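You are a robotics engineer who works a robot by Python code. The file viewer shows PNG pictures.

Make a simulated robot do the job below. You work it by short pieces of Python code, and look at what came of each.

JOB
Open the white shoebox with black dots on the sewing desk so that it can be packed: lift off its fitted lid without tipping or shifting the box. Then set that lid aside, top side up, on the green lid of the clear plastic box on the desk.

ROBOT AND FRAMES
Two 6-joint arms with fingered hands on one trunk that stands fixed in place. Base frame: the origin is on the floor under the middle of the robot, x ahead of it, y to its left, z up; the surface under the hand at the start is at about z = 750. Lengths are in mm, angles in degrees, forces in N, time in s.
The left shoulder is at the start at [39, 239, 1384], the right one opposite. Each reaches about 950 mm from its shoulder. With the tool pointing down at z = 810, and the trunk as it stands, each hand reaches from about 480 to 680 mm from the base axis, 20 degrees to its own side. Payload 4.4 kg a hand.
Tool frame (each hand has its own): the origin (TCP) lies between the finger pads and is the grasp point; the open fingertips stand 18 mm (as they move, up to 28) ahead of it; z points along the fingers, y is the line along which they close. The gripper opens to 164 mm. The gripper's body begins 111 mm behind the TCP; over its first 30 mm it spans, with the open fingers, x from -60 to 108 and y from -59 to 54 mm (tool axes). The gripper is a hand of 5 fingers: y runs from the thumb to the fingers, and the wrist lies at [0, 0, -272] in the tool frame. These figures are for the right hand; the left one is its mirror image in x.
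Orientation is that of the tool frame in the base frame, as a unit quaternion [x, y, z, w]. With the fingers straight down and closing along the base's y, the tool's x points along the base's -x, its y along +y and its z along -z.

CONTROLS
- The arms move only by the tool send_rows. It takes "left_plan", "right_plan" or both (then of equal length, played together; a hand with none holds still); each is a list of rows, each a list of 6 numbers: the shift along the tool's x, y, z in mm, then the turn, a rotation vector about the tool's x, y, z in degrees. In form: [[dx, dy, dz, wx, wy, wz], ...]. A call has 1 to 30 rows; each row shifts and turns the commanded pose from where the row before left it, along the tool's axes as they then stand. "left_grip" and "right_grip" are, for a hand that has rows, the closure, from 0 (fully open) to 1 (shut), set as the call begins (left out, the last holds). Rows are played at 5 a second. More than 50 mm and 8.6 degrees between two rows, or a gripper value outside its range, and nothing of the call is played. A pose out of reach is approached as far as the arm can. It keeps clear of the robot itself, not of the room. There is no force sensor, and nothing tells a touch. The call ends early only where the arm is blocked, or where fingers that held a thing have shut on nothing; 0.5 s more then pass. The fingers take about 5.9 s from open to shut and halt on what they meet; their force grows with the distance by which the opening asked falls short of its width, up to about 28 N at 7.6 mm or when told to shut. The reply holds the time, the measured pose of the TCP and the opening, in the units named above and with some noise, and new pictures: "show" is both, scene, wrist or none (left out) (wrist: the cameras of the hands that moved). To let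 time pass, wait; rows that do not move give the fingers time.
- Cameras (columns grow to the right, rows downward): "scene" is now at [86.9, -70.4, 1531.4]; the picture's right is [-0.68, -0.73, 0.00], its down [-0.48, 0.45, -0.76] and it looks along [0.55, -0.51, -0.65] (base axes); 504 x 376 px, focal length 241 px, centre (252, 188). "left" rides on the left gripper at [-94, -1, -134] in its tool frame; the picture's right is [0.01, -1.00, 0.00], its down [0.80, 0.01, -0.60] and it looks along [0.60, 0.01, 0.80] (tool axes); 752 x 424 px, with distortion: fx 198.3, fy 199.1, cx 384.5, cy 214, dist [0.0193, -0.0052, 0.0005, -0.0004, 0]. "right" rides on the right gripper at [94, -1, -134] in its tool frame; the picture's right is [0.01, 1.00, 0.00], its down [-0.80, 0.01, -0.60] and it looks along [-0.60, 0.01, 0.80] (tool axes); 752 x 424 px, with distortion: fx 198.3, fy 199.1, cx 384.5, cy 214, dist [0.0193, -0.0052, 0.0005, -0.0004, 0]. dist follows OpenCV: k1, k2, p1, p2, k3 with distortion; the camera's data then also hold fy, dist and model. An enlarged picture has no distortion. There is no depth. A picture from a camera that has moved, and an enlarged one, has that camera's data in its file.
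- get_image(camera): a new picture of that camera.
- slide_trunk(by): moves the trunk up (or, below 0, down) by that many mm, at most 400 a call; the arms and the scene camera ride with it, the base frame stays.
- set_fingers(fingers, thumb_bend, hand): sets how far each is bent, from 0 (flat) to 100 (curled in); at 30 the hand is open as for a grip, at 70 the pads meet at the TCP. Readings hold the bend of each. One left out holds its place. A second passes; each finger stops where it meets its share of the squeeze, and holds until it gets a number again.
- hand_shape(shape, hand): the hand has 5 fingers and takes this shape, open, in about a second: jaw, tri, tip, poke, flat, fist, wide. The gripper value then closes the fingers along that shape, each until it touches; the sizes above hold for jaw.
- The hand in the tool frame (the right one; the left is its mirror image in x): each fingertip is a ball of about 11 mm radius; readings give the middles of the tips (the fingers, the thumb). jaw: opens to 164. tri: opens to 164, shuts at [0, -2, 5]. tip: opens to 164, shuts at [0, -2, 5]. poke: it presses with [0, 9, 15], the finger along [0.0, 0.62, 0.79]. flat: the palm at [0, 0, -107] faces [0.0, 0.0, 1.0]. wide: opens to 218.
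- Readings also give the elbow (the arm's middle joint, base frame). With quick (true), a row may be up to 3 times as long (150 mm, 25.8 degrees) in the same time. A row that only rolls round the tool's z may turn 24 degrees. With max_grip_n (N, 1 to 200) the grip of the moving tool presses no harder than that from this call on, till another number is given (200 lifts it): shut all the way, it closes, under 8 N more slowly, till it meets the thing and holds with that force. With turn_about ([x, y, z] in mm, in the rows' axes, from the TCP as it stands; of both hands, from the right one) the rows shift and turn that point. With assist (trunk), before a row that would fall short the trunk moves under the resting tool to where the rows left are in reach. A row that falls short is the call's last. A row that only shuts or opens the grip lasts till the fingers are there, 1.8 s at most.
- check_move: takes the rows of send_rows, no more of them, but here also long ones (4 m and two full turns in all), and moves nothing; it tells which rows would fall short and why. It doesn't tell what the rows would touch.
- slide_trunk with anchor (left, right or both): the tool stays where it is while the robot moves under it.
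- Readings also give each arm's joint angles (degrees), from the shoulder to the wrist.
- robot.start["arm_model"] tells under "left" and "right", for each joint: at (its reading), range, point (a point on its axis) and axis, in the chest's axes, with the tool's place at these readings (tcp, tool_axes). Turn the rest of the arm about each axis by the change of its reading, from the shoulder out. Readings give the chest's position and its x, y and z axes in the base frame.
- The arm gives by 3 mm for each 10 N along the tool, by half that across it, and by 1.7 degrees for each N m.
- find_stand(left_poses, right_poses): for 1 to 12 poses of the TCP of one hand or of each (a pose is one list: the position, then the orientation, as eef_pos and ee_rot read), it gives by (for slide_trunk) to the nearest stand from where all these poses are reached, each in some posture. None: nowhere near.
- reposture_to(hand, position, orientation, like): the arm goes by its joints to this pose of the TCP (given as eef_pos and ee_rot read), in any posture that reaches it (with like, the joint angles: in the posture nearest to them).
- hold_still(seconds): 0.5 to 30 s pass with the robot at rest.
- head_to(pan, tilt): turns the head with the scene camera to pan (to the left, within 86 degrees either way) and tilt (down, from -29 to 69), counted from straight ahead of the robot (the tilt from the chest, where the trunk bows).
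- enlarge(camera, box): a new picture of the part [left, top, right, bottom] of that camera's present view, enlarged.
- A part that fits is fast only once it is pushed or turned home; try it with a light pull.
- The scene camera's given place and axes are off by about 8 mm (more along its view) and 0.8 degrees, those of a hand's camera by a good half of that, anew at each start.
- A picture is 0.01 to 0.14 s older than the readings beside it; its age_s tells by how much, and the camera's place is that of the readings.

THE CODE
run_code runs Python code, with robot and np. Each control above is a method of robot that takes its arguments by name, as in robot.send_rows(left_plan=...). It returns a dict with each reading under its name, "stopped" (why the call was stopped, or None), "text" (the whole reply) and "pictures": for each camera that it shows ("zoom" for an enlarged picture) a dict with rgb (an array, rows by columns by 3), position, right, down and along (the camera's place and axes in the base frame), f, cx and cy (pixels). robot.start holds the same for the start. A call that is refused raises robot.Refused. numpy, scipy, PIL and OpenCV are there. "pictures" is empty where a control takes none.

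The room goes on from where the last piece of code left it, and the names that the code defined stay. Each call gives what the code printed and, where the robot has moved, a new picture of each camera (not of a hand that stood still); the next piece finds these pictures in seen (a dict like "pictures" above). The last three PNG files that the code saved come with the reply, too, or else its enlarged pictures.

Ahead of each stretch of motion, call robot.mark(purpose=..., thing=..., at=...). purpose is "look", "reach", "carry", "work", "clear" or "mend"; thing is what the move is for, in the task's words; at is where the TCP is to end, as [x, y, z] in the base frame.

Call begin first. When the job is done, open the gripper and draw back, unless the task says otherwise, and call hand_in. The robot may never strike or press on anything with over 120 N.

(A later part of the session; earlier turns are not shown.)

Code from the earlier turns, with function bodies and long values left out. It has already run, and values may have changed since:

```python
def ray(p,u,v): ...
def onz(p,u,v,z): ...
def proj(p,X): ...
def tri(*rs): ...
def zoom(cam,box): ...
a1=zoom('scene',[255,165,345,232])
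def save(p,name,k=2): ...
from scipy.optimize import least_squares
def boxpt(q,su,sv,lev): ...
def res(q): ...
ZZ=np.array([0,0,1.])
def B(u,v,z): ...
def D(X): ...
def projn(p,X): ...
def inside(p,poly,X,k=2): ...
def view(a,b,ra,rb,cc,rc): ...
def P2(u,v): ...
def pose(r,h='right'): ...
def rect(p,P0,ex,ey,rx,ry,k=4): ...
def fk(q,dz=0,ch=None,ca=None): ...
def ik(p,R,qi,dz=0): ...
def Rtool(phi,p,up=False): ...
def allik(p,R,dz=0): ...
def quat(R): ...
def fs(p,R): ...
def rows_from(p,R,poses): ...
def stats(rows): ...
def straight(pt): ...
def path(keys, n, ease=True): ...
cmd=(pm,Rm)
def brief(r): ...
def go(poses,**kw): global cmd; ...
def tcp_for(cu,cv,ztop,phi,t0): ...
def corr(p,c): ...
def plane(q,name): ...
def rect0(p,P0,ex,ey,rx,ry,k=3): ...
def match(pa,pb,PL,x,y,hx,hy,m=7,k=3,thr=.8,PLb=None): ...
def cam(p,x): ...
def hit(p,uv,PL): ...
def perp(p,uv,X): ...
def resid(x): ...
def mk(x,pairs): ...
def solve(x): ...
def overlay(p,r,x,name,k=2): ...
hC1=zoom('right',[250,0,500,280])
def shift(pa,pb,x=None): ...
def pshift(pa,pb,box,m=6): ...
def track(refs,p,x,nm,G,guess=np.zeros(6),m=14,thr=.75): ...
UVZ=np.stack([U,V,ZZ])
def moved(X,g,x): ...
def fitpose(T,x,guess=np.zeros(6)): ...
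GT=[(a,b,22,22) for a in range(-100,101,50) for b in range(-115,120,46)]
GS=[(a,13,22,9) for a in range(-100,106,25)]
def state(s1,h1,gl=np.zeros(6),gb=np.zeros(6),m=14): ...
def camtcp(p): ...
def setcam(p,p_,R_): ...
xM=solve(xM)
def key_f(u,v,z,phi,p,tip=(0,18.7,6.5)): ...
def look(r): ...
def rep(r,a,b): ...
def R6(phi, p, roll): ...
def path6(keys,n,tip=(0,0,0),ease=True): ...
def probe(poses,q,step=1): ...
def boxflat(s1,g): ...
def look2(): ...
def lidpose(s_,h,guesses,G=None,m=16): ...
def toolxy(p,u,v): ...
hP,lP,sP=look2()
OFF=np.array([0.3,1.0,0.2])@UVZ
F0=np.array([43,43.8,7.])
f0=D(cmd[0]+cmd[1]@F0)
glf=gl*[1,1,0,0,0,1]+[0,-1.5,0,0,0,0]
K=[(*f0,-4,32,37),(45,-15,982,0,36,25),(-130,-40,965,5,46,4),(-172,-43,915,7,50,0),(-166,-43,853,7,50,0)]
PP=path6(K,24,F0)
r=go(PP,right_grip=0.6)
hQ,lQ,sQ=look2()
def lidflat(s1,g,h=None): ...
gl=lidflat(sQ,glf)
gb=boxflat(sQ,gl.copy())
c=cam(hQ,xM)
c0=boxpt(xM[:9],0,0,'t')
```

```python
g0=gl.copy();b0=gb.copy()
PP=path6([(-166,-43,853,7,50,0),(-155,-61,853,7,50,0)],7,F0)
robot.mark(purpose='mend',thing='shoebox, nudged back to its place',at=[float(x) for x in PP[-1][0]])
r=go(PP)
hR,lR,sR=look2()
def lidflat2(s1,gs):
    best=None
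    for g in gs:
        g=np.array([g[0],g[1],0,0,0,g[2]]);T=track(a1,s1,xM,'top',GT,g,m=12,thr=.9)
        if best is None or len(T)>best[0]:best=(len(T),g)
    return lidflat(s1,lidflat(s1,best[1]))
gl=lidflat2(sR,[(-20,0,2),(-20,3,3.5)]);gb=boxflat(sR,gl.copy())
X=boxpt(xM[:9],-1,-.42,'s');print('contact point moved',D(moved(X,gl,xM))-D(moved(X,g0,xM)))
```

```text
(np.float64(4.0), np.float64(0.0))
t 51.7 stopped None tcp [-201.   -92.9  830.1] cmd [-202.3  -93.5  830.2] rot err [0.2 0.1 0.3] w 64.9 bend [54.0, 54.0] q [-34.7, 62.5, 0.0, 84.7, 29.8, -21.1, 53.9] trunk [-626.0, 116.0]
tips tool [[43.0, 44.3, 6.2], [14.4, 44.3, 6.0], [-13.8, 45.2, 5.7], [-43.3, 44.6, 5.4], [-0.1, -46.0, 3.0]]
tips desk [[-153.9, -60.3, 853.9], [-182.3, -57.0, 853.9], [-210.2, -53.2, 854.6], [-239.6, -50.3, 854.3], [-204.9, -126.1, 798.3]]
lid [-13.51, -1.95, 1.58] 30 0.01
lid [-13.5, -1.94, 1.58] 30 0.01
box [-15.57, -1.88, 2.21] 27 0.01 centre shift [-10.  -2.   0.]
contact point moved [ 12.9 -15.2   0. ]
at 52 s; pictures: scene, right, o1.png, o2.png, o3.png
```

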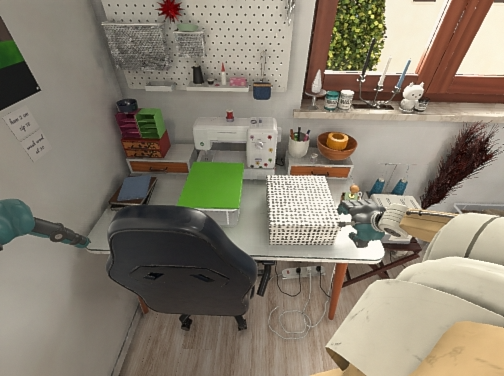

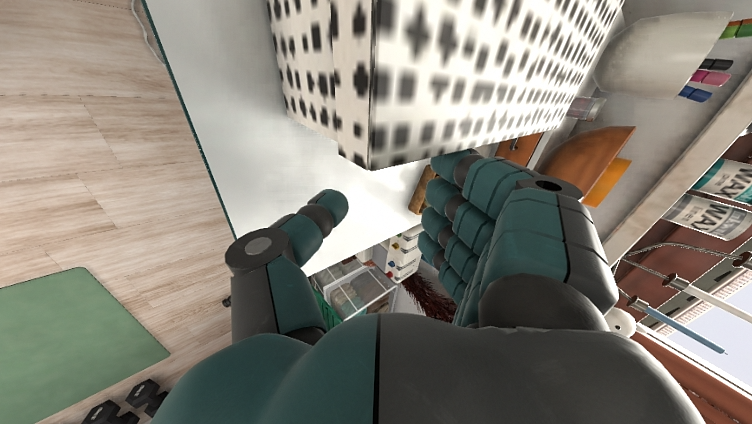

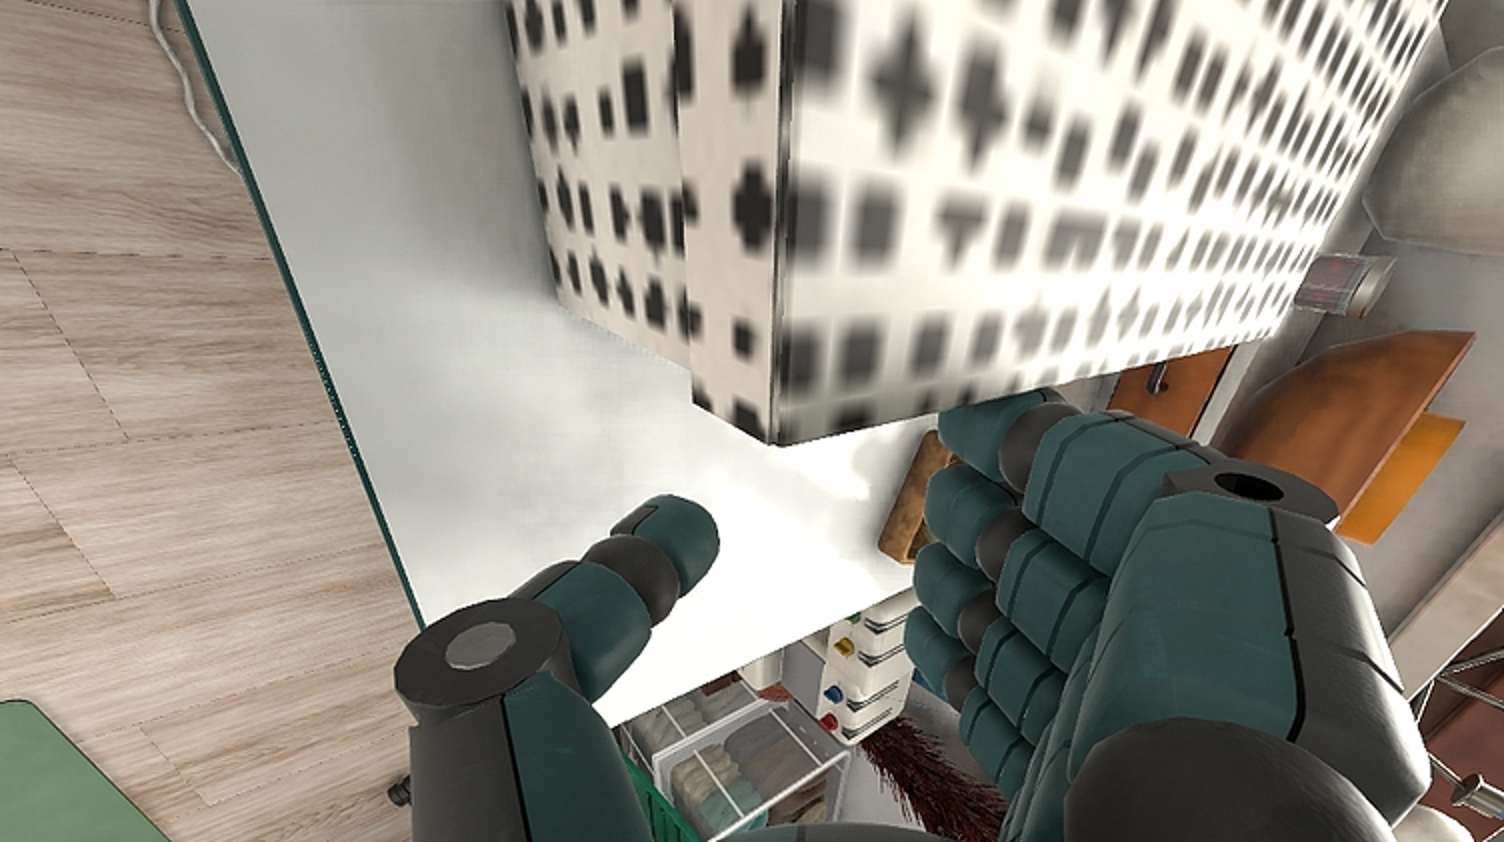

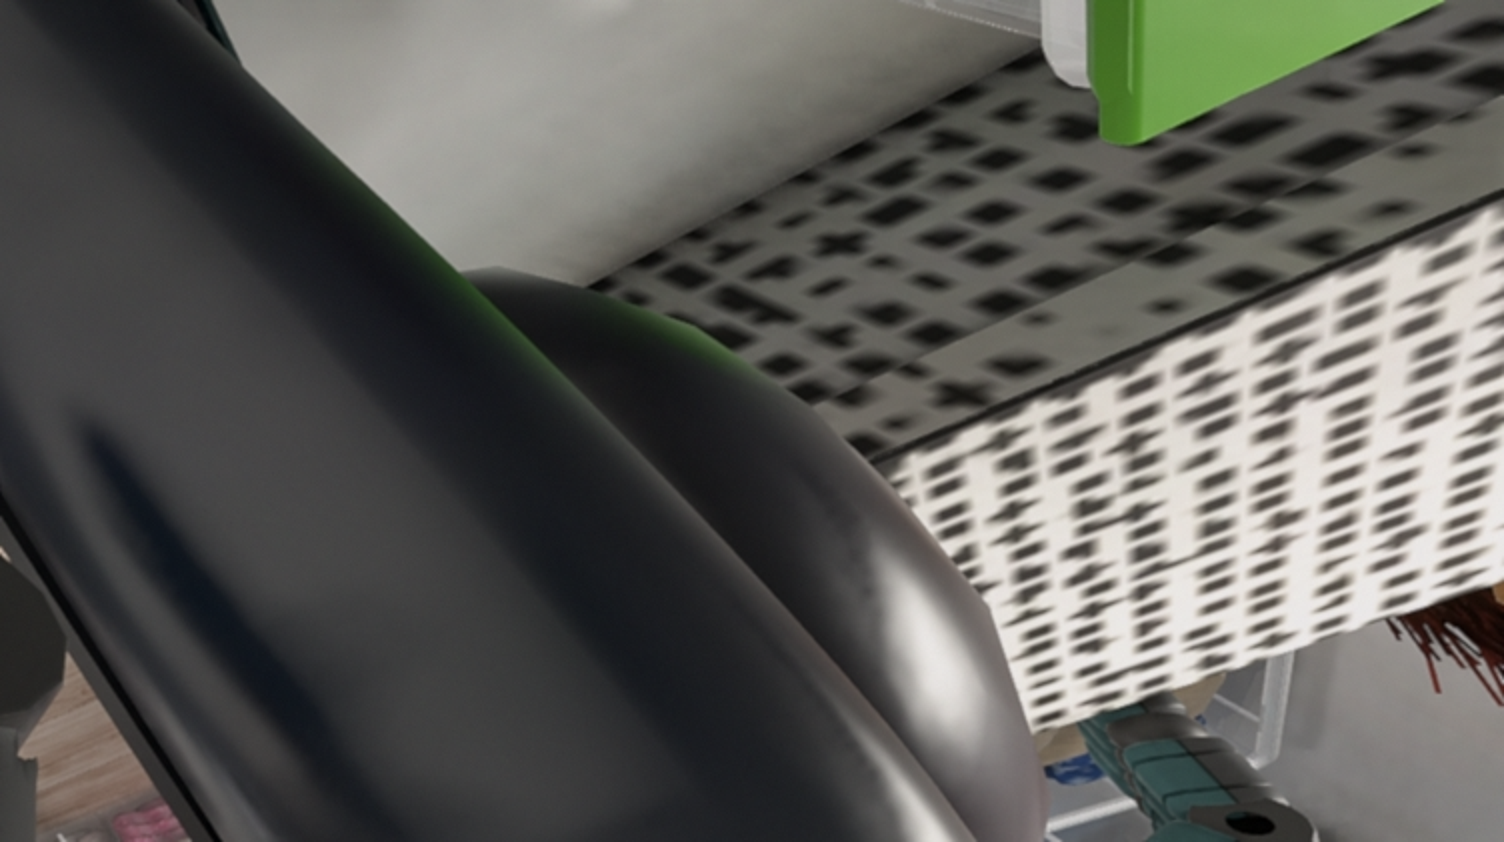

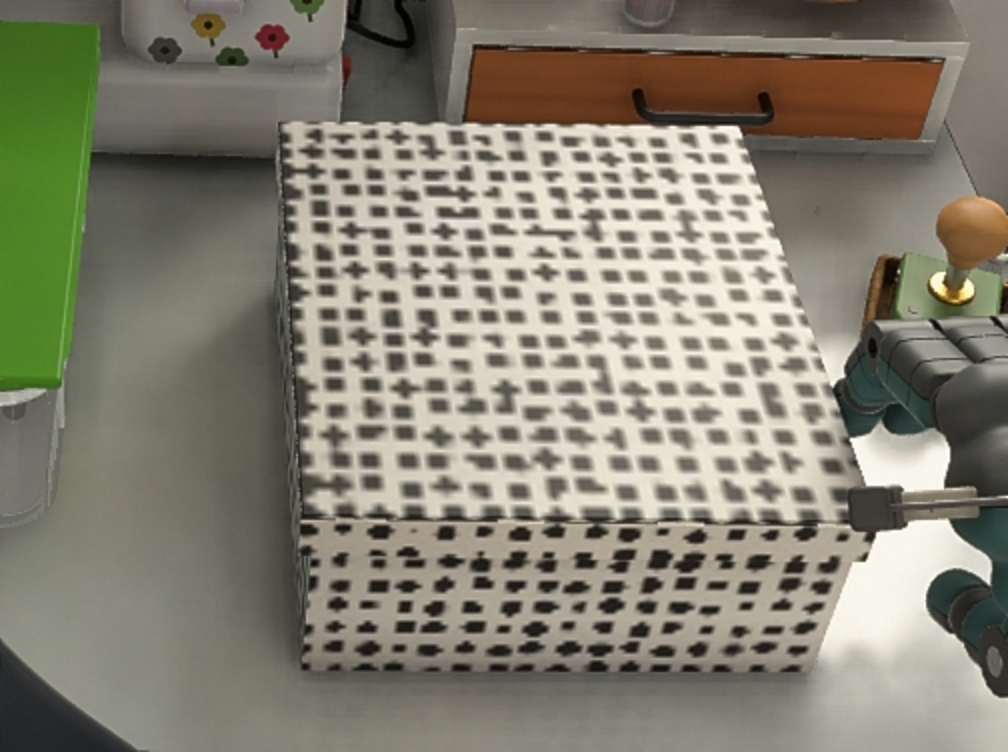

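```python
PP=path6([(-155,-61,853,7,50,0),(-143.4,-65.5,853,7,50,0)],5,F0)
r=go(PP)
hS,lS,sS=look2()
gl=lidflat2(sS,[(0,-3,0)]);gb=boxflat(sS,gl.copy())
```

```text
(np.float64(3.3), np.float64(0.0))
t 53.0 stopped None tcp [-191.4  -97.3  830.3] cmd [-190.7  -98.   830.2] rot err [ 0.2 -0.   0.3] w 65.1 bend [54.0, 54.0] q [-34.7, 62.0, 0.0, 86.7, 26.8, -22.9, 56.6] trunk [-626.0, 116.0]
tips tool [[42.3, 44.7, 7.0], [14.1, 44.4, 6.8], [-13.8, 43.6, 7.0], [-43.6, 43.8, 7.0], [-0.1, -46.0, 3.0]]
tips desk [[-144.8, -63.8, 853.7], [-172.9, -60.8, 853.5], [-200.7, -58.0, 852.8], [-230.2, -54.3, 852.8], [-195.3, -130.5, 798.5]]
lid [0.28, -2.57, -0.06] 30 0.02
lid [0.28, -2.57, -0.06] 30 0.02
box [-1.75, -2.69, 0.56] 27 0.02 centre shift [-0.3 -2.7  0. ]
at 53 s; pictures: scene, right, o1.png, o2.png, o3.png
```

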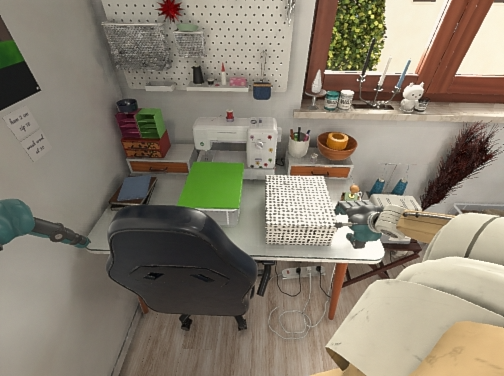

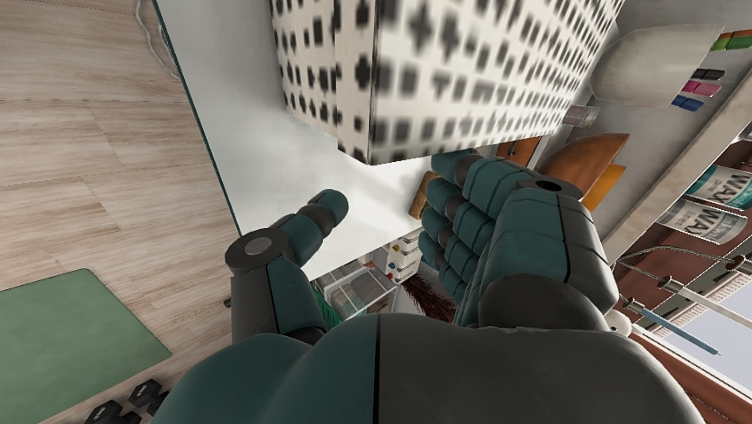

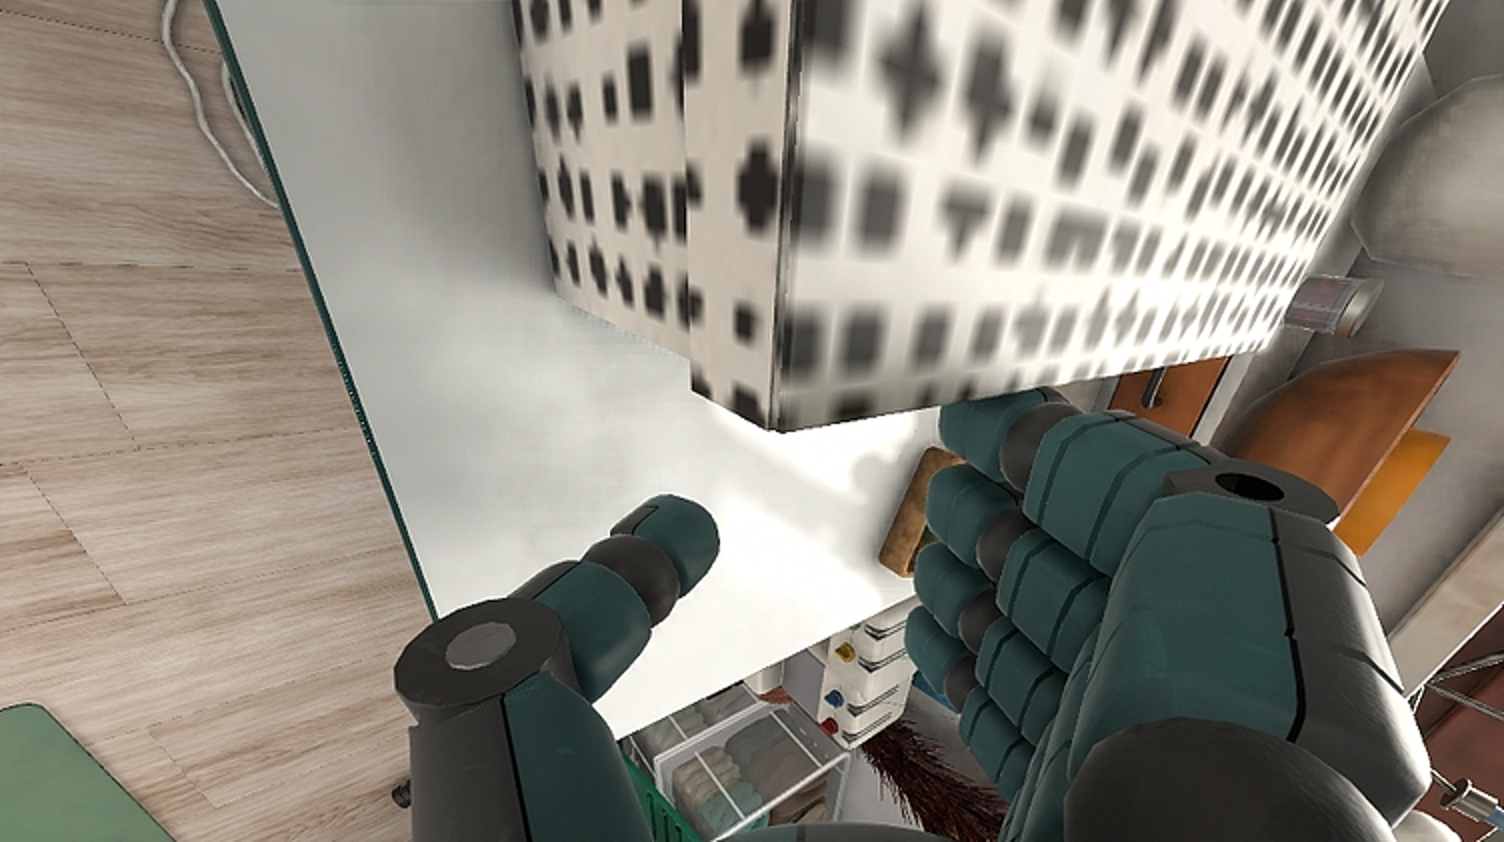

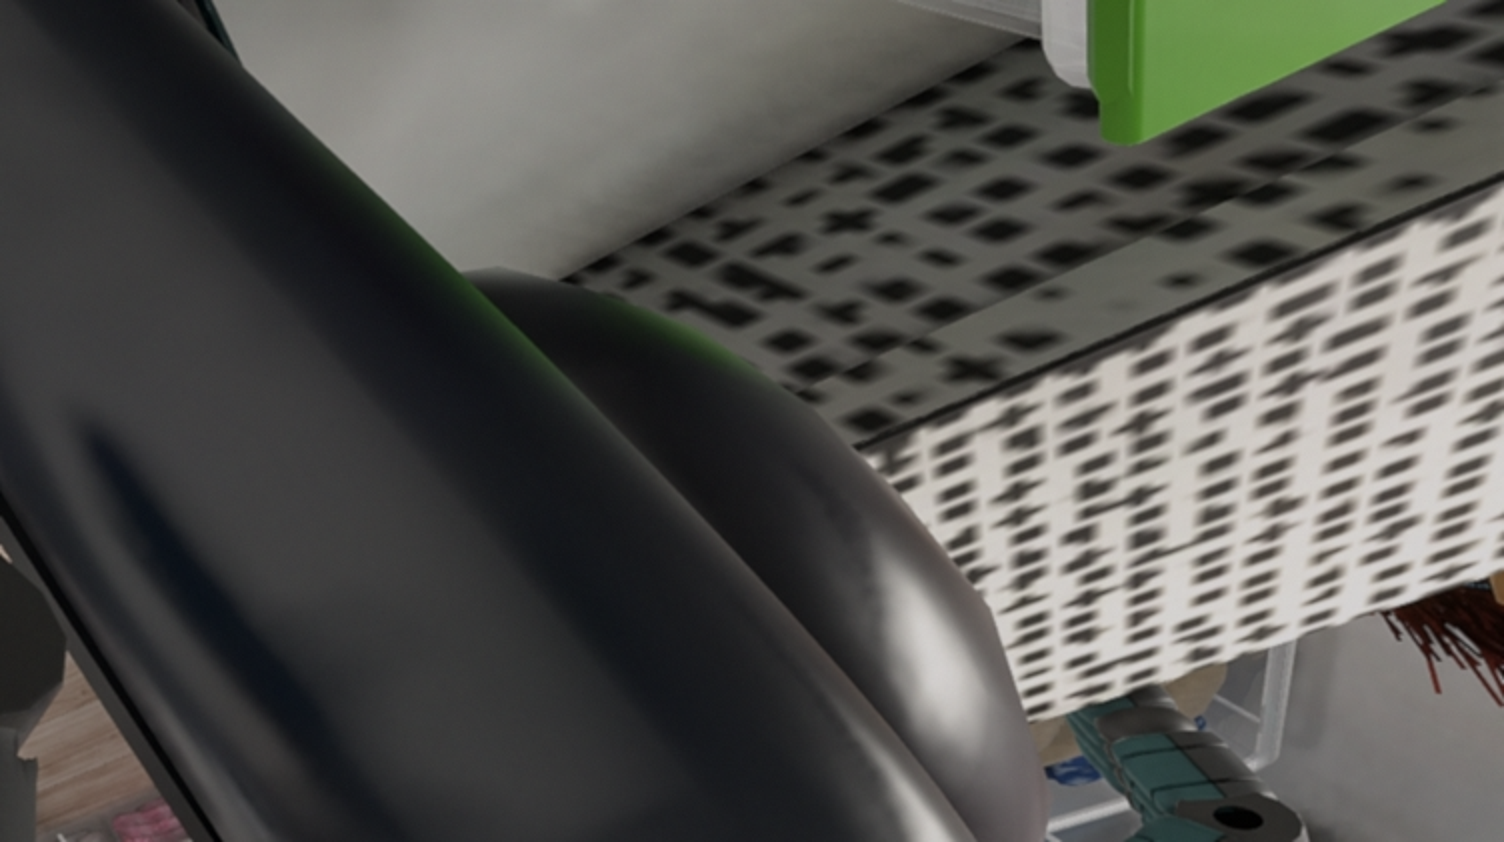

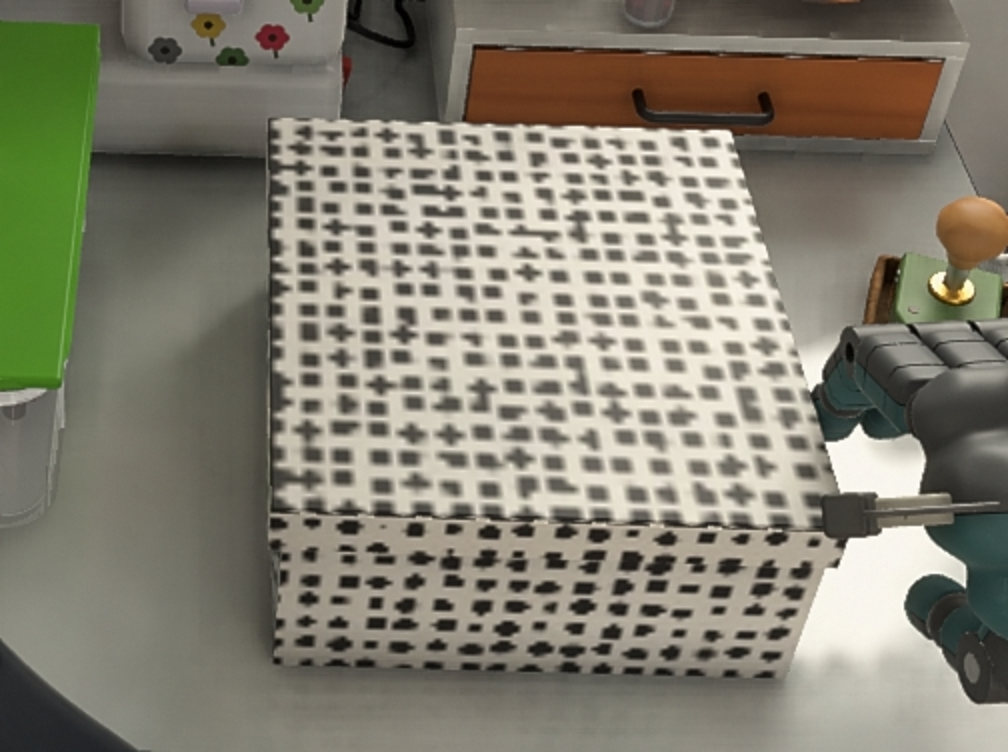

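```python
def spheres(c):
    h=(164*(1-c)+25.5)/2;yf=h-1.6;yt=-h-1.6
    S=[([0,yt,3],14.2,'thumb'),([0,min(yt-12,-40) if yt>-60 else yt,-16],16,'tDIP'),([0,-64,-55],21,'tPIP'),([0,-50,-84],21,'tprox')]
    for x in(43,14,-14,-43):S+=[([x,yf,7],11.3,'f'),([x,yf+15,-17],13,'fDIP'),([x,66,-60],15,'fPIP')]
    S+=[([97,0,-134],22,'cam'),([-80,0,-134],20,'block')]+[([x,-49,z],10,'palm') for x in(-54,-27,0,27,54) for z in(-121,-140,-163)]
    return S
def boxclear(p_,R_,c,lo=(-134.5,-146,749),hi=(126,145,868.6)):
    out={}
    for X,rad,nm in spheres(c):
        x=D(p_+R_@np.array(X,float));d=np.linalg.norm(np.maximum(np.maximum(np.array(lo)-x,x-np.array(hi)),0))-rad
        out[nm]=min(out.get(nm,1e9),round(float(d),1))
    return out
TH=np.array([0,-34.8,3]);t0=D(cmd[0]+cmd[1]@TH);print(t0)
K=[(*t0,7,50,0),(t0[0]-12,t0[1]-8,t0[2]+6,6,48,0),(-195,-178,832,3,35,0),(-110,-182,830,1,29,0),(-70,-170,826.5,.2,28,0),(-68,-160,826,.2,28,0)]
PP=path6(K,18,TH)
for i,(p_,R_) in enumerate(PP):
    c=min(.75,.6+i*.034);o=boxclear(p_,R_,c);print(i,sorted(o.items(),key=lambda t:t[1])[:3])
q=probe(PP,np.array(r['right_joint angles']),6)
```

```text
[-193.7 -122.6  805.5]
0 [('f', 2.8), ('fDIP', 7.8), ('fPIP', 39.9)]
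1 [('f', 9.6), ('fDIP', 14.1), ('fPIP', 45.3)]
2 [('f', 11.4), ('fDIP', 17.5), ('fPIP', 50.0)]
3 [('f', 11.4), ('fDIP', 21.2), ('fPIP', 55.7)]
4 [('f', 10.7), ('fDIP', 25.3), ('thumb', 55.1)]
5 [('f', 10.9), ('fDIP', 29.6), ('thumb', 55.2)]
6 [('f', 10.6), ('fDIP', 31.7), ('thumb', 54.3)]
7 [('f', 7.0), ('fDIP', 30.7), ('thumb', 47.9)]
8 [('f', 6.0), ('fDIP', 30.8), ('thumb', 37.1)]
9 [('f', 6.4), ('thumb', 26.3), ('fDIP', 31.5)]
10 [('f', 6.5), ('thumb', 21.6), ('fDIP', 31.6)]
11 [('f', 6.4), ('thumb', 21.8), ('fDIP', 31.5)]
12 [('f', 6.1), ('thumb', 21.5), ('fDIP', 31.3)]
13 [('f', 5.2), ('thumb', 19.0), ('fDIP', 29.7)]
14 [('f', 4.2), ('thumb', 15.1), ('fDIP', 27.9)]
15 [('f', 3.5), ('thumb', 10.8), ('fDIP', 26.6)]
16 [('f', 3.1), ('thumb', 5.4), ('fDIP', 25.9)]
17 [('thumb', -0.2), ('f', 2.9), ('tDIP', 20.4)]
tcp [-198.1 -152.3  859.1] q [-45.1  56.8  97.9 -24.3 -26.8 103.3] 0.0 chair [267, 373, 312] low finger [-237.1  -87.4  928.4] PIP [-203.  -231.5  844.5]
tcp [-117.9 -167.6  862.1] q [-38.7  40.9 104.2 -36.1 -37.   95.9] 0.0 chair [178, 283, 222] low finger [-159.8 -115.1  939.8] PIP [-119.4 -244.   836.2]
tcp [ -68.  -146.3  858.1] q [-31.   35.  102.6 -35.1 -40.2  87.5] 0.0 chair [133, 229, 172] low finger [-110.8  -96.3  937. ] PIP [ -68.2 -222.2  830.5]
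at 53 s; pictures: none, as the robot has not moved
```

```python
TH=np.array([0,-36.5,3]);t0=D(cmd[0]+cmd[1]@TH)
K=[(*t0,7,50,0),(t0[0]-12,t0[1]-8,t0[2]+7,6,48,0),(-195,-180,840,3,35,0),(-110,-184,838,1,29,0),(-70,-172,828,.2,28,0),(-68,-161,826,.2,28,0)]
PP=path6(K,18,TH)
print([min(boxclear(p_,R_,min(.73,.6+i*.034)).values()) for i,(p_,R_) in enumerate(PP)])
robot.mark(purpose='reach',thing='front rim of the shoebox lid',at=[float(x) for x in PP[-1][0]])
r=go(PP,right_grip=0.73)
def look(r):
    h1=zoom('right',[250,0,500,280]);h2=zoom('right',[295,135,455,270]);s1=zoom('scene',[245,140,365,255])
    setcam(h1,cmd[0]+OFF,cmd[1]);setcam(h2,cmd[0]+OFF,cmd[1]);s1['cam']='s'
    save(h1,'o1.png');save(h2,'o2.png');save(s1,'o3.png');return h1,h2,s1
def rep(r,a,b):
    e=D(moved(boxpt(xM[:9],-.5,-1,'t'),a,xM))-[0,2,0];l=D(moved(boxpt(xM[:9],-.5,-1,'s'),a,xM))-[0,2,0];w=D(moved(boxpt(xM[:9],-.5,-1,'b')+80*ZZ,b,xM))-[0,2,0]
    T=D(cmd[0]+OFF+np.array(r['right_fingertips'])@cmd[1].T);f=T[:4].mean(0);t=T[4]
    print('edge',e,'lip',l,'wall',w,'finger-edge',(f-e)[1:],'thumb-lip',(t-l)[1:],'thumb-wall',round((t-w)[1],1))
hT1,hT2,sT=look(r);gl=lidflat(sT,gl);gb=boxflat(sT,gb);a,b=state(sT,hT1,gl,gb);rep(r,a,b)
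```

```text
[2.8, 9.6, 11.5, 11.5, 12.5, 16.5, 19.2, 17.3, 16.8, 17.3, 17.5, 17.4, 16.6, 13.8, 10.5, 8.1, 6.5, 0.8]
(np.float64(19.5), np.float64(3.5))
t 57.7 stopped None tcp [ -69.  -146.2  860.3] cmd [ -67.9 -146.5  859.6] rot err [ 0.   0.3 -0. ] w 44.5 bend [59.0, 59.0] q [-32.1, 35.6, 0.0, 103.8, -35.1, -40.3, 88.1] trunk [-626.0, 116.0]
tips tool [[43.1, 32.6, 6.4], [13.4, 33.3, 6.2], [-14.3, 33.2, 5.7], [-43.3, 32.5, 6.4], [-0.6, -36.2, 2.9]]
tips desk [[-25.8, -125.6, 886.2], [-55.5, -125.2, 886.8], [-83.2, -125.4, 886.9], [-112.2, -124.9, 885.9], [-69.6, -160.6, 827.0]]
lid [0.36, -2.71, -0.11] 26 0.01
box [-1.73, -2.71, 0.57] 18 0.02 centre shift [-0.3 -2.7  0. ]
lid (array([ 0.5, -1.8, -0.3,  0.1, -0.2, -0.2]), np.float64(0.14), 30)
box (array([-2.2, -0.7, -1.1,  0.3,  0.3,  1.3]), np.float64(0.22), 17)
edge [ -69.1 -146.3  868.2] lip [ -69.2 -146.3  839.7] wall [ -69.2 -139.3  827.5] finger-edge [21.7 17.8] thumb-lip [-13.6 -13.2] thumb-wall -20.6
at 58 s; pictures: scene, right, o1.png, o2.png, o3.png
```

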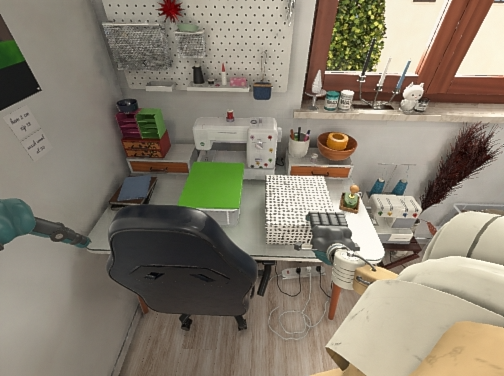

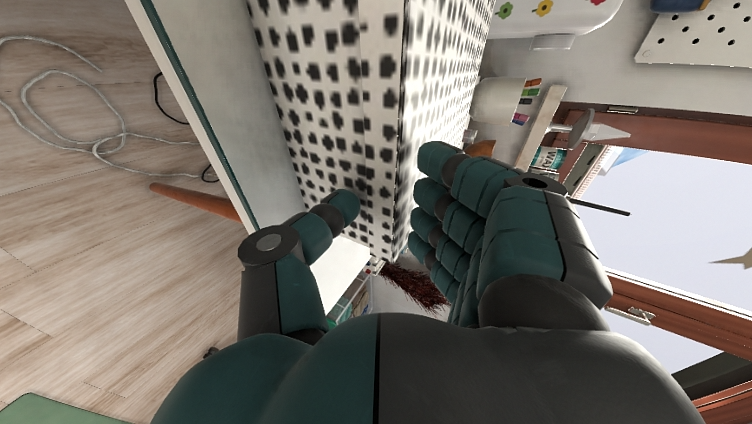

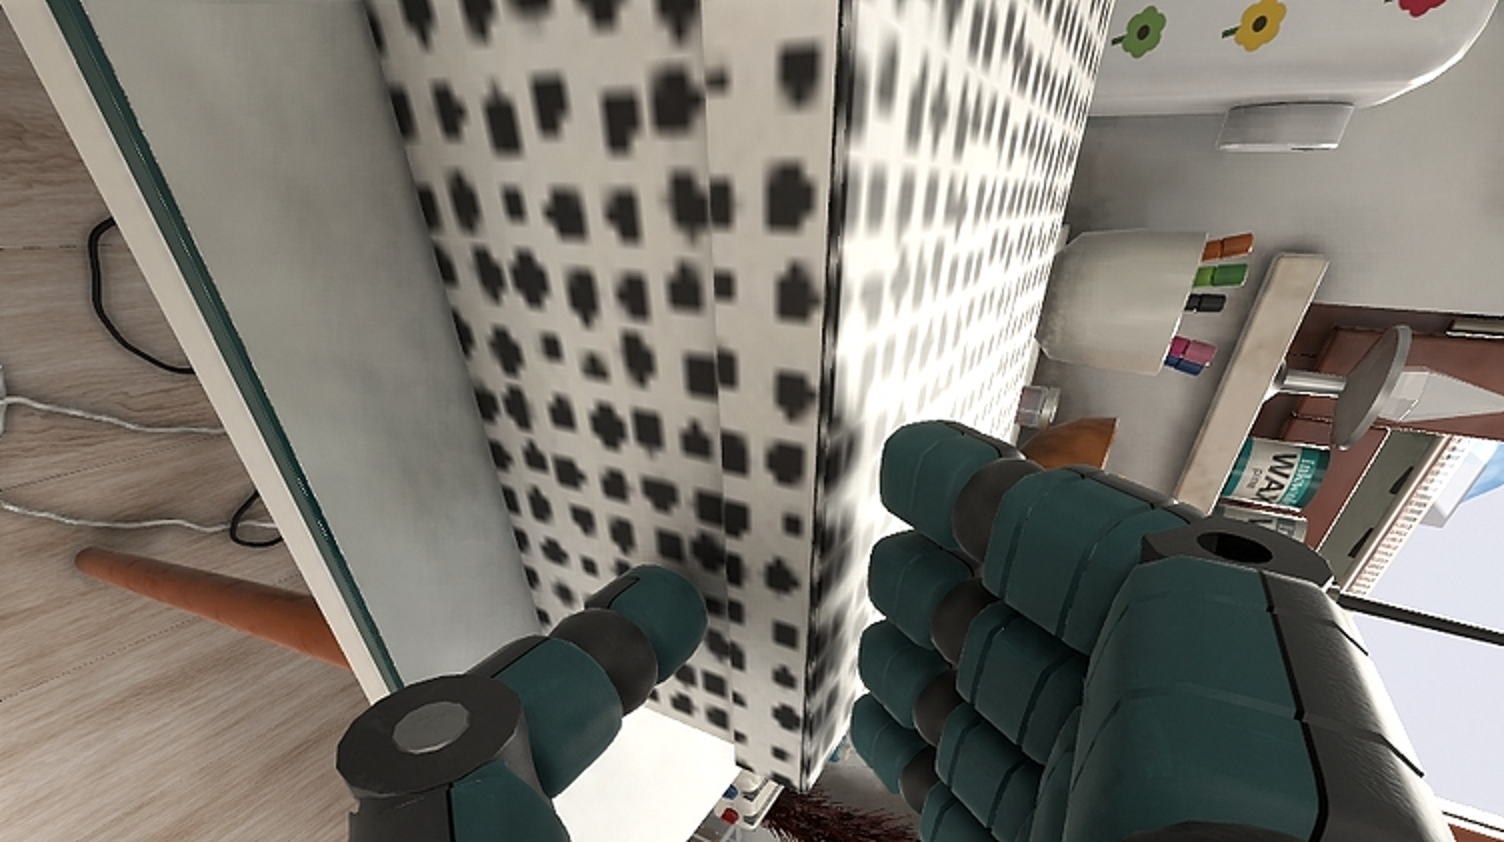

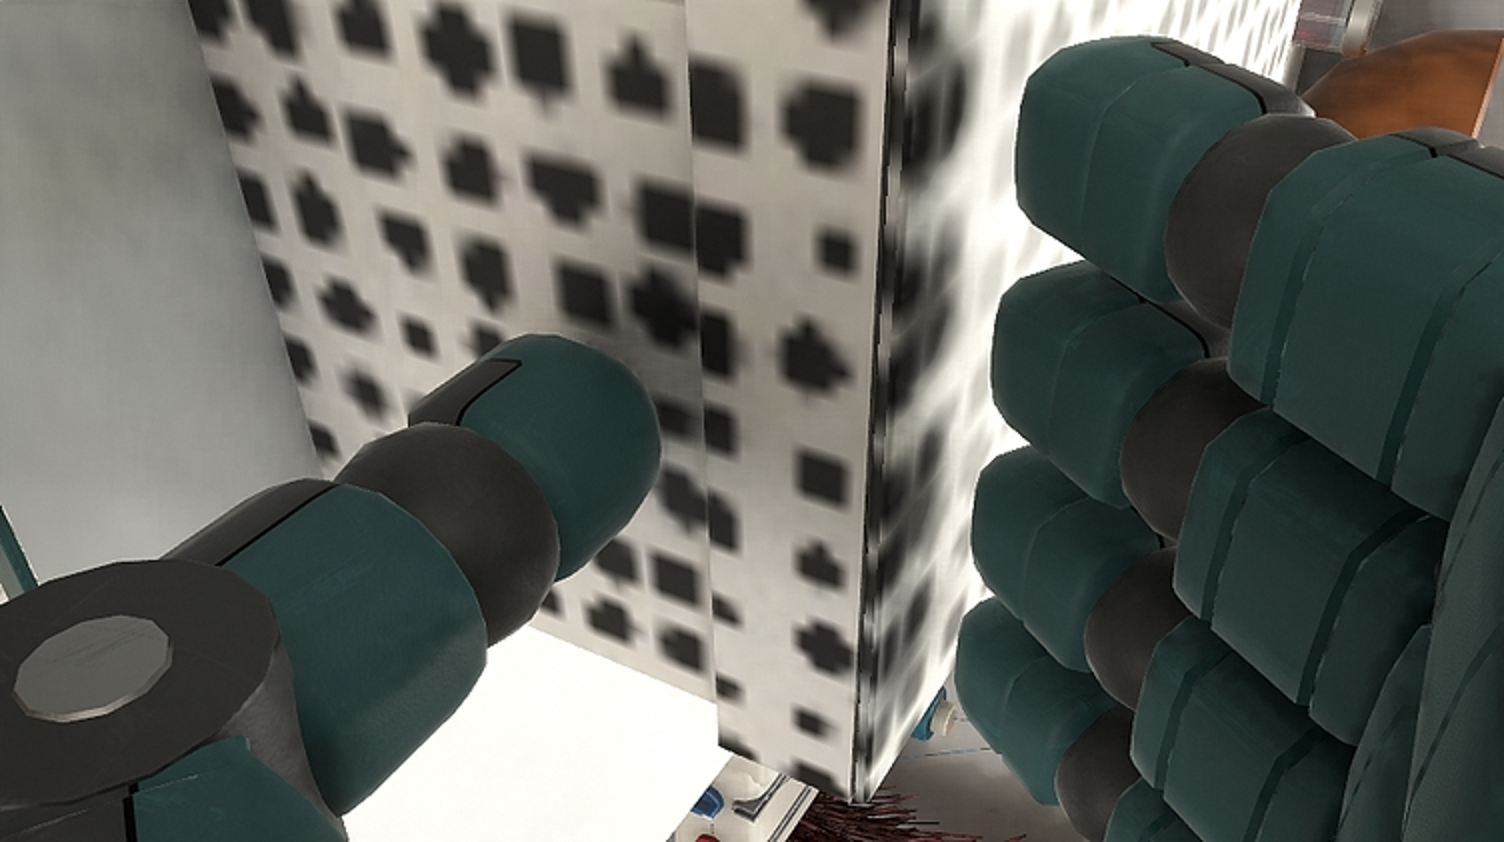

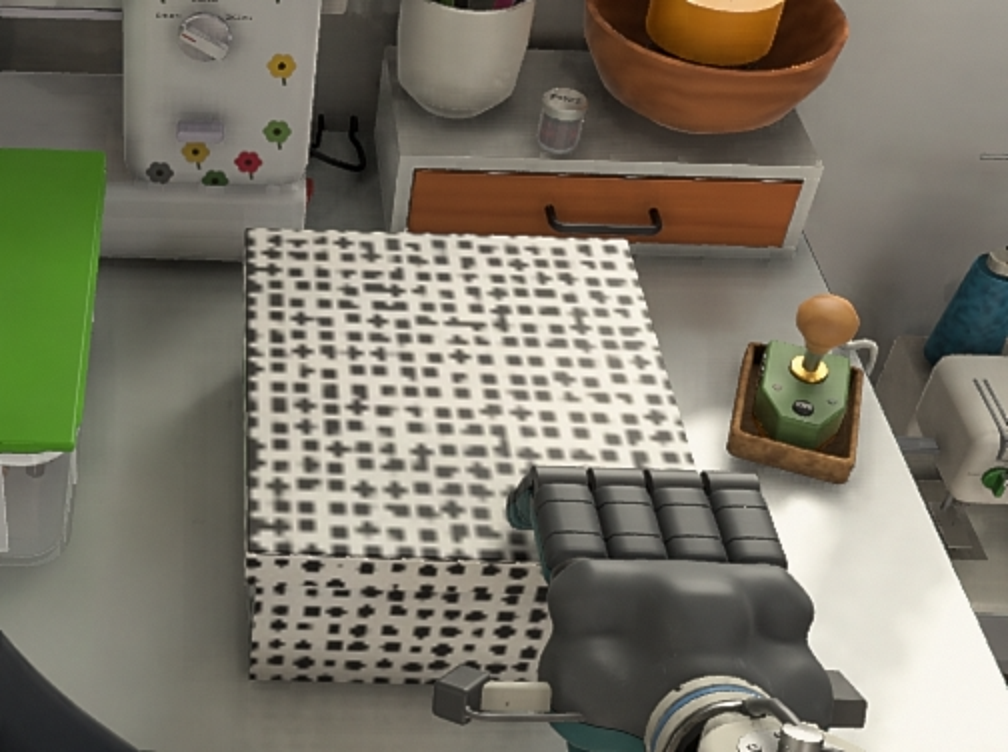

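```python
r=go(path6([(-68,-161,826,.2,28,0),(-68,-155.9,826.5,.2,28,0)],4,TH))
hU1,hU2,sU=look(r)
for nm,bx in(('basket',(370,150,430,235)),('drawer',(210,85,400,112)),('lid',(135,130,300,225)),('wall',(135,303,260,335))):print(nm,pshift(sT,sU,bx))
a,b=state(sU,hU1,gl,gb);rep(r,a,b)
```

```text
(np.float64(1.6), np.float64(0.0))
t 58.8 stopped None tcp [ -68.3 -140.9  859.9] cmd [ -67.9 -141.4  860.1] rot err [ 0.1  0.2 -0.1] w 44.7 bend [59.0, 59.0] q [-31.6, 36.1, 0.0, 103.4, -34.4, -40.3, 87.9] trunk [-626.0, 116.0]
tips tool [[43.1, 32.6, 6.4], [13.4, 33.3, 6.2], [-14.3, 33.2, 5.7], [-43.3, 32.5, 6.4], [-0.6, -36.2, 2.9]]
tips desk [[-25.1, -120.2, 885.7], [-54.8, -119.8, 886.4], [-82.5, -120.1, 886.5], [-111.5, -119.6, 885.5], [-69.0, -155.3, 826.6]]
basket (0.01, -0.01, 0.99)
drawer (-0.12, -0.02, 0.99)
lid (0.02, 0.01, 1.0)
wall (0.01, -0.01, 0.99)
lid (array([ 0.4, -1.5, -0.9,  0. , -0.2, -0.2]), np.float64(0.12), 31)
box (array([-2.1, -0.9, -1.6,  0.1,  0.2,  1. ]), np.float64(0.16), 15)
edge [ -69.2 -146.   867.6] lip [ -69.3 -146.   839.2] wall [ -69.3 -139.7  827.2] finger-edge [26.4 18.9] thumb-lip [ -8.9 -12.2] thumb-wall -15.1
at 59 s; pictures: scene, right, o1.png, o2.png, o3.png
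```

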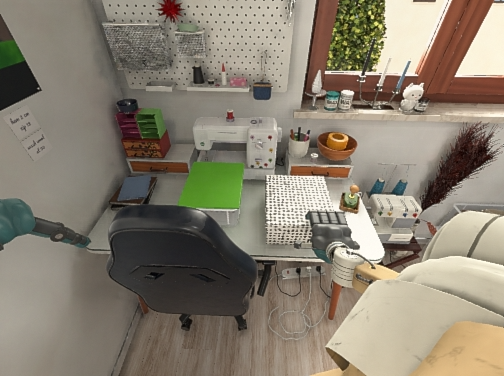

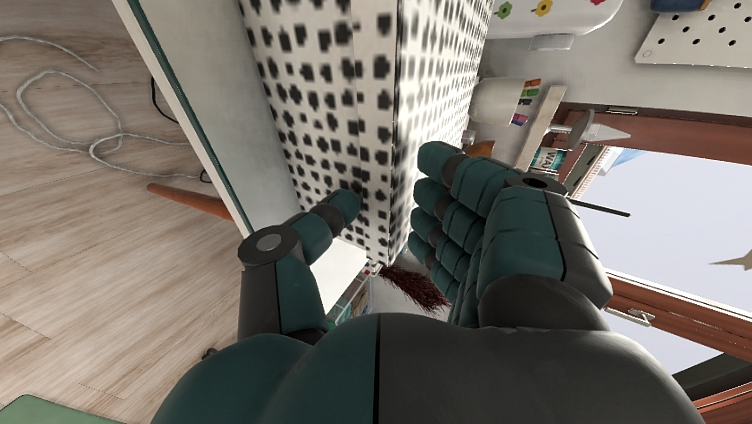

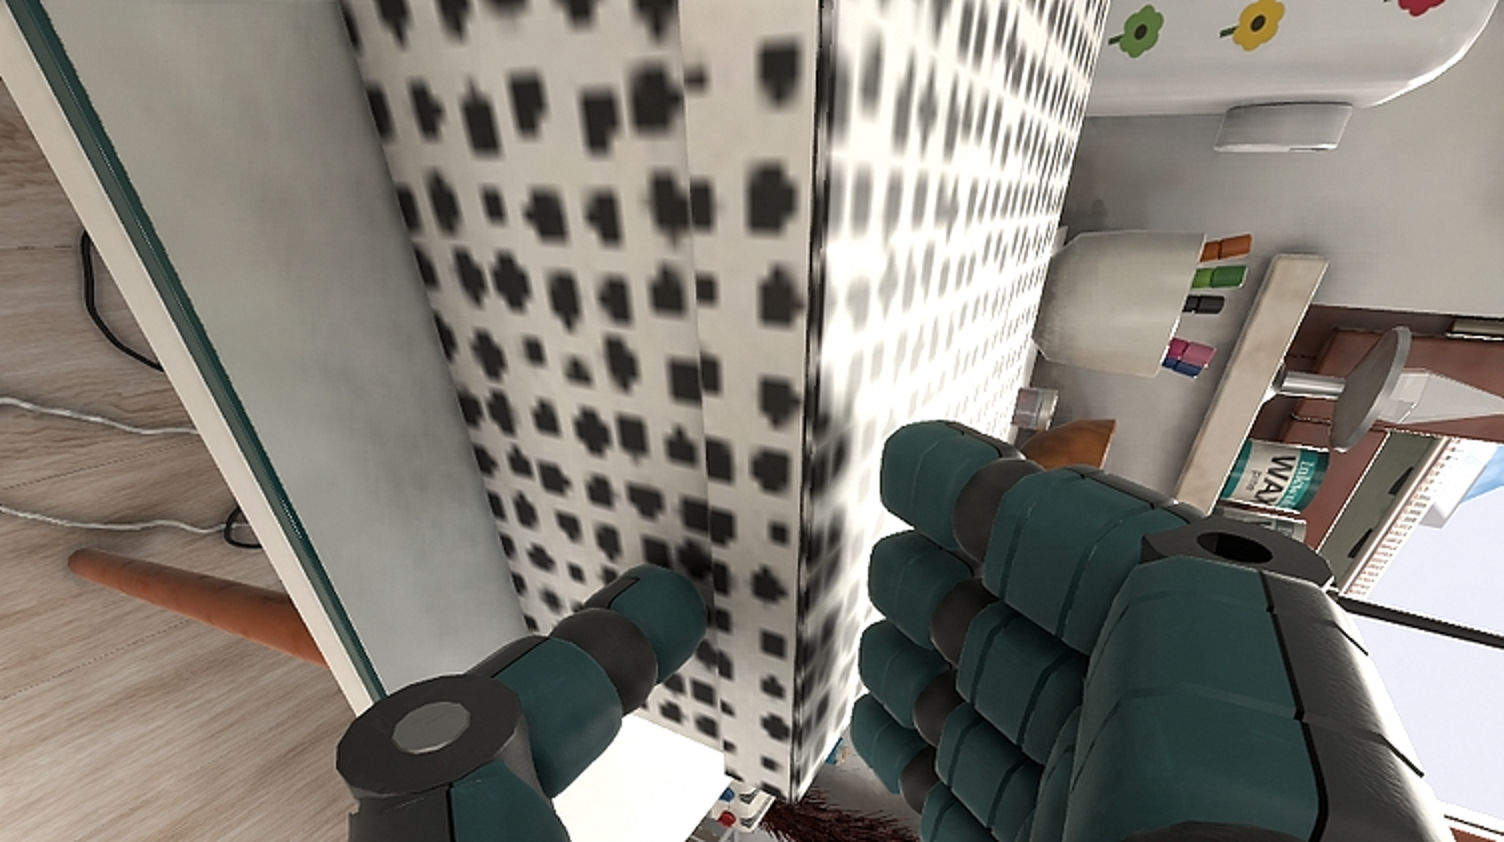

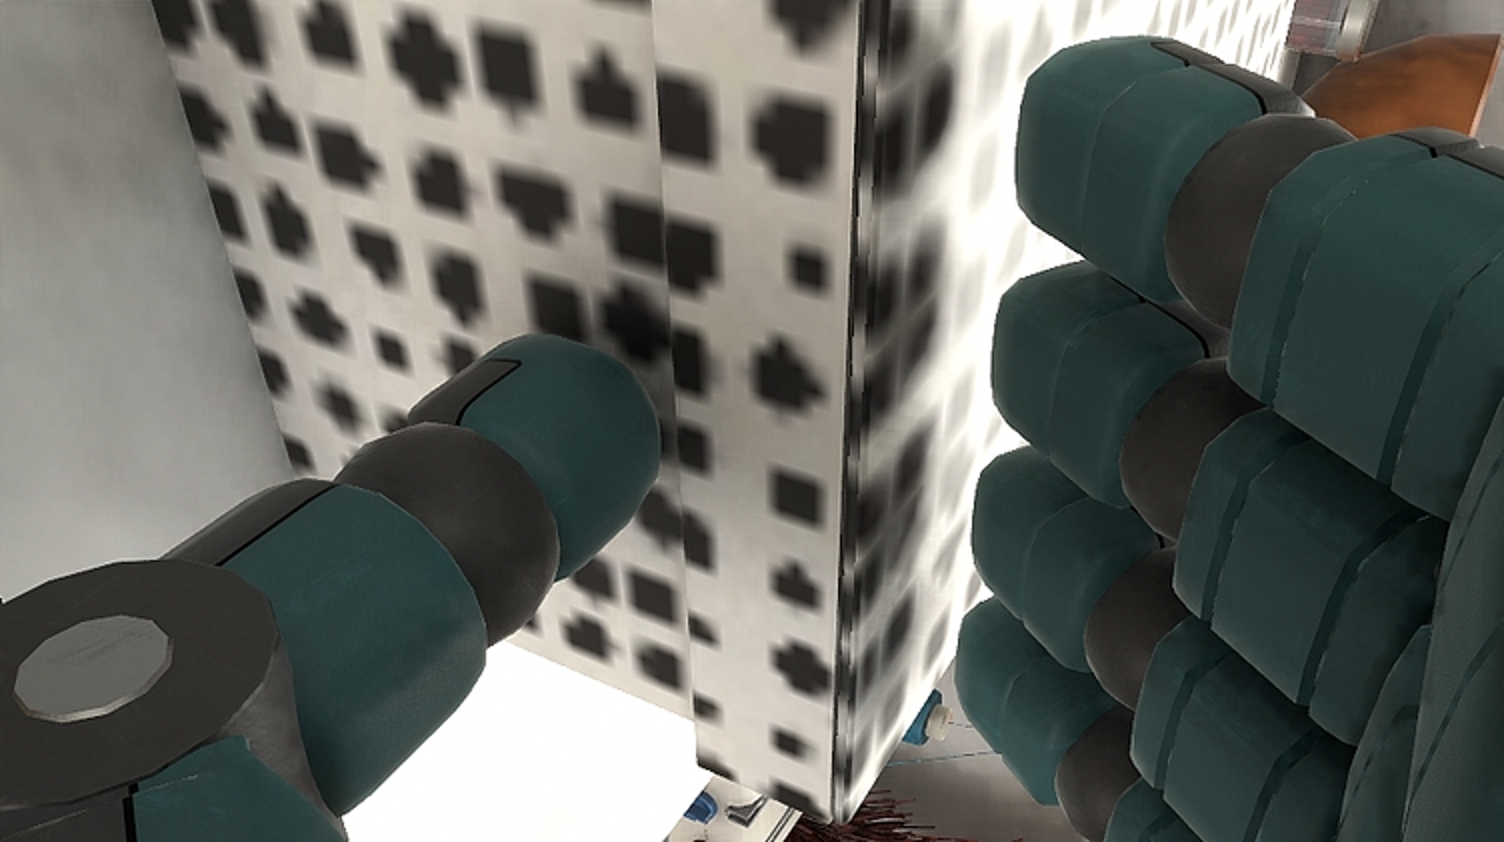

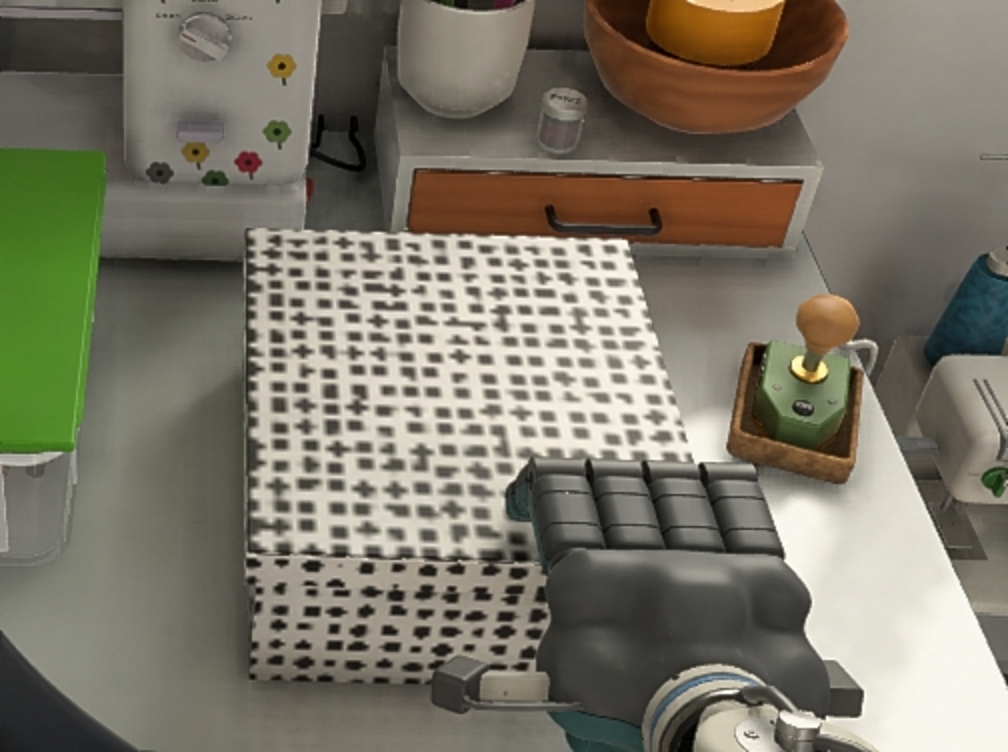

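```python
PP=path6([(-68,-155.9,826.5,.2,28,0),(-68,-155.3,829,.2,28,0),(-68,-155.3,848,.2,28,0)],7,TH)
robot.mark(purpose='work',thing='front edge of the shoebox lid, raised',at=[float(x) for x in PP[-1][0]])
r=go(PP)
hV1,hV2,sV=look(r);gb=boxflat(sV,gb)
def lidstate(s1,h1,g,m=12):
    for it in range(2):
        T=track(a1,s1,xM,'top',GT,g,m=m if it==0 else 6,thr=.85)+track(hC1,h1,xM,'skirt',GS[4:],g,m=8);a=fitpose(T,xM,g);g=a[0]
    print('lid',np.round(g,2).tolist(),a[1:]);return g
gl=lidstate(sV,hV1,gl+[0,1,19,3.8,0,0]);rep(r,gl,gb)
```

```text
(np.float64(4.1), np.float64(0.0))
t 60.6 stopped None tcp [ -68.6 -140.7  880.7] cmd [ -67.9 -140.8  881.6] rot err [ 0.1  0.2 -0.1] w 45.2 bend [59.0, 59.0] q [-32.8, 39.0, 0.0, 107.3, -31.2, -43.2, 87.2] trunk [-626.0, 116.0]
tips tool [[43.1, 32.6, 6.4], [13.4, 33.3, 6.2], [-14.3, 33.2, 5.7], [-43.3, 32.5, 6.4], [0.3, -37.1, 2.3]]
tips desk [[-25.4, -120.1, 906.5], [-55.1, -119.7, 907.2], [-82.8, -120.0, 907.3], [-111.8, -119.5, 906.3], [-68.4, -156.1, 846.9]]
box [-2.25, -2.22, 0.72] 14 0.02 centre shift [-0.4 -2.2  0. ]
lid [-0.51, 0.4, 16.49, 3.81, -0.19, 0.1] (np.float64(0.11), 31)
edge [ -70.1 -143.7  885. ] lip [ -70.2 -145.6  856.6] wall [ -69.5 -141.2  829. ] finger-edge [24.8 23. ] thumb-lip [-9.6 -8.6] thumb-wall -14.0
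at 61 s; pictures: scene, right, o1.png, o2.png, o3.png
```

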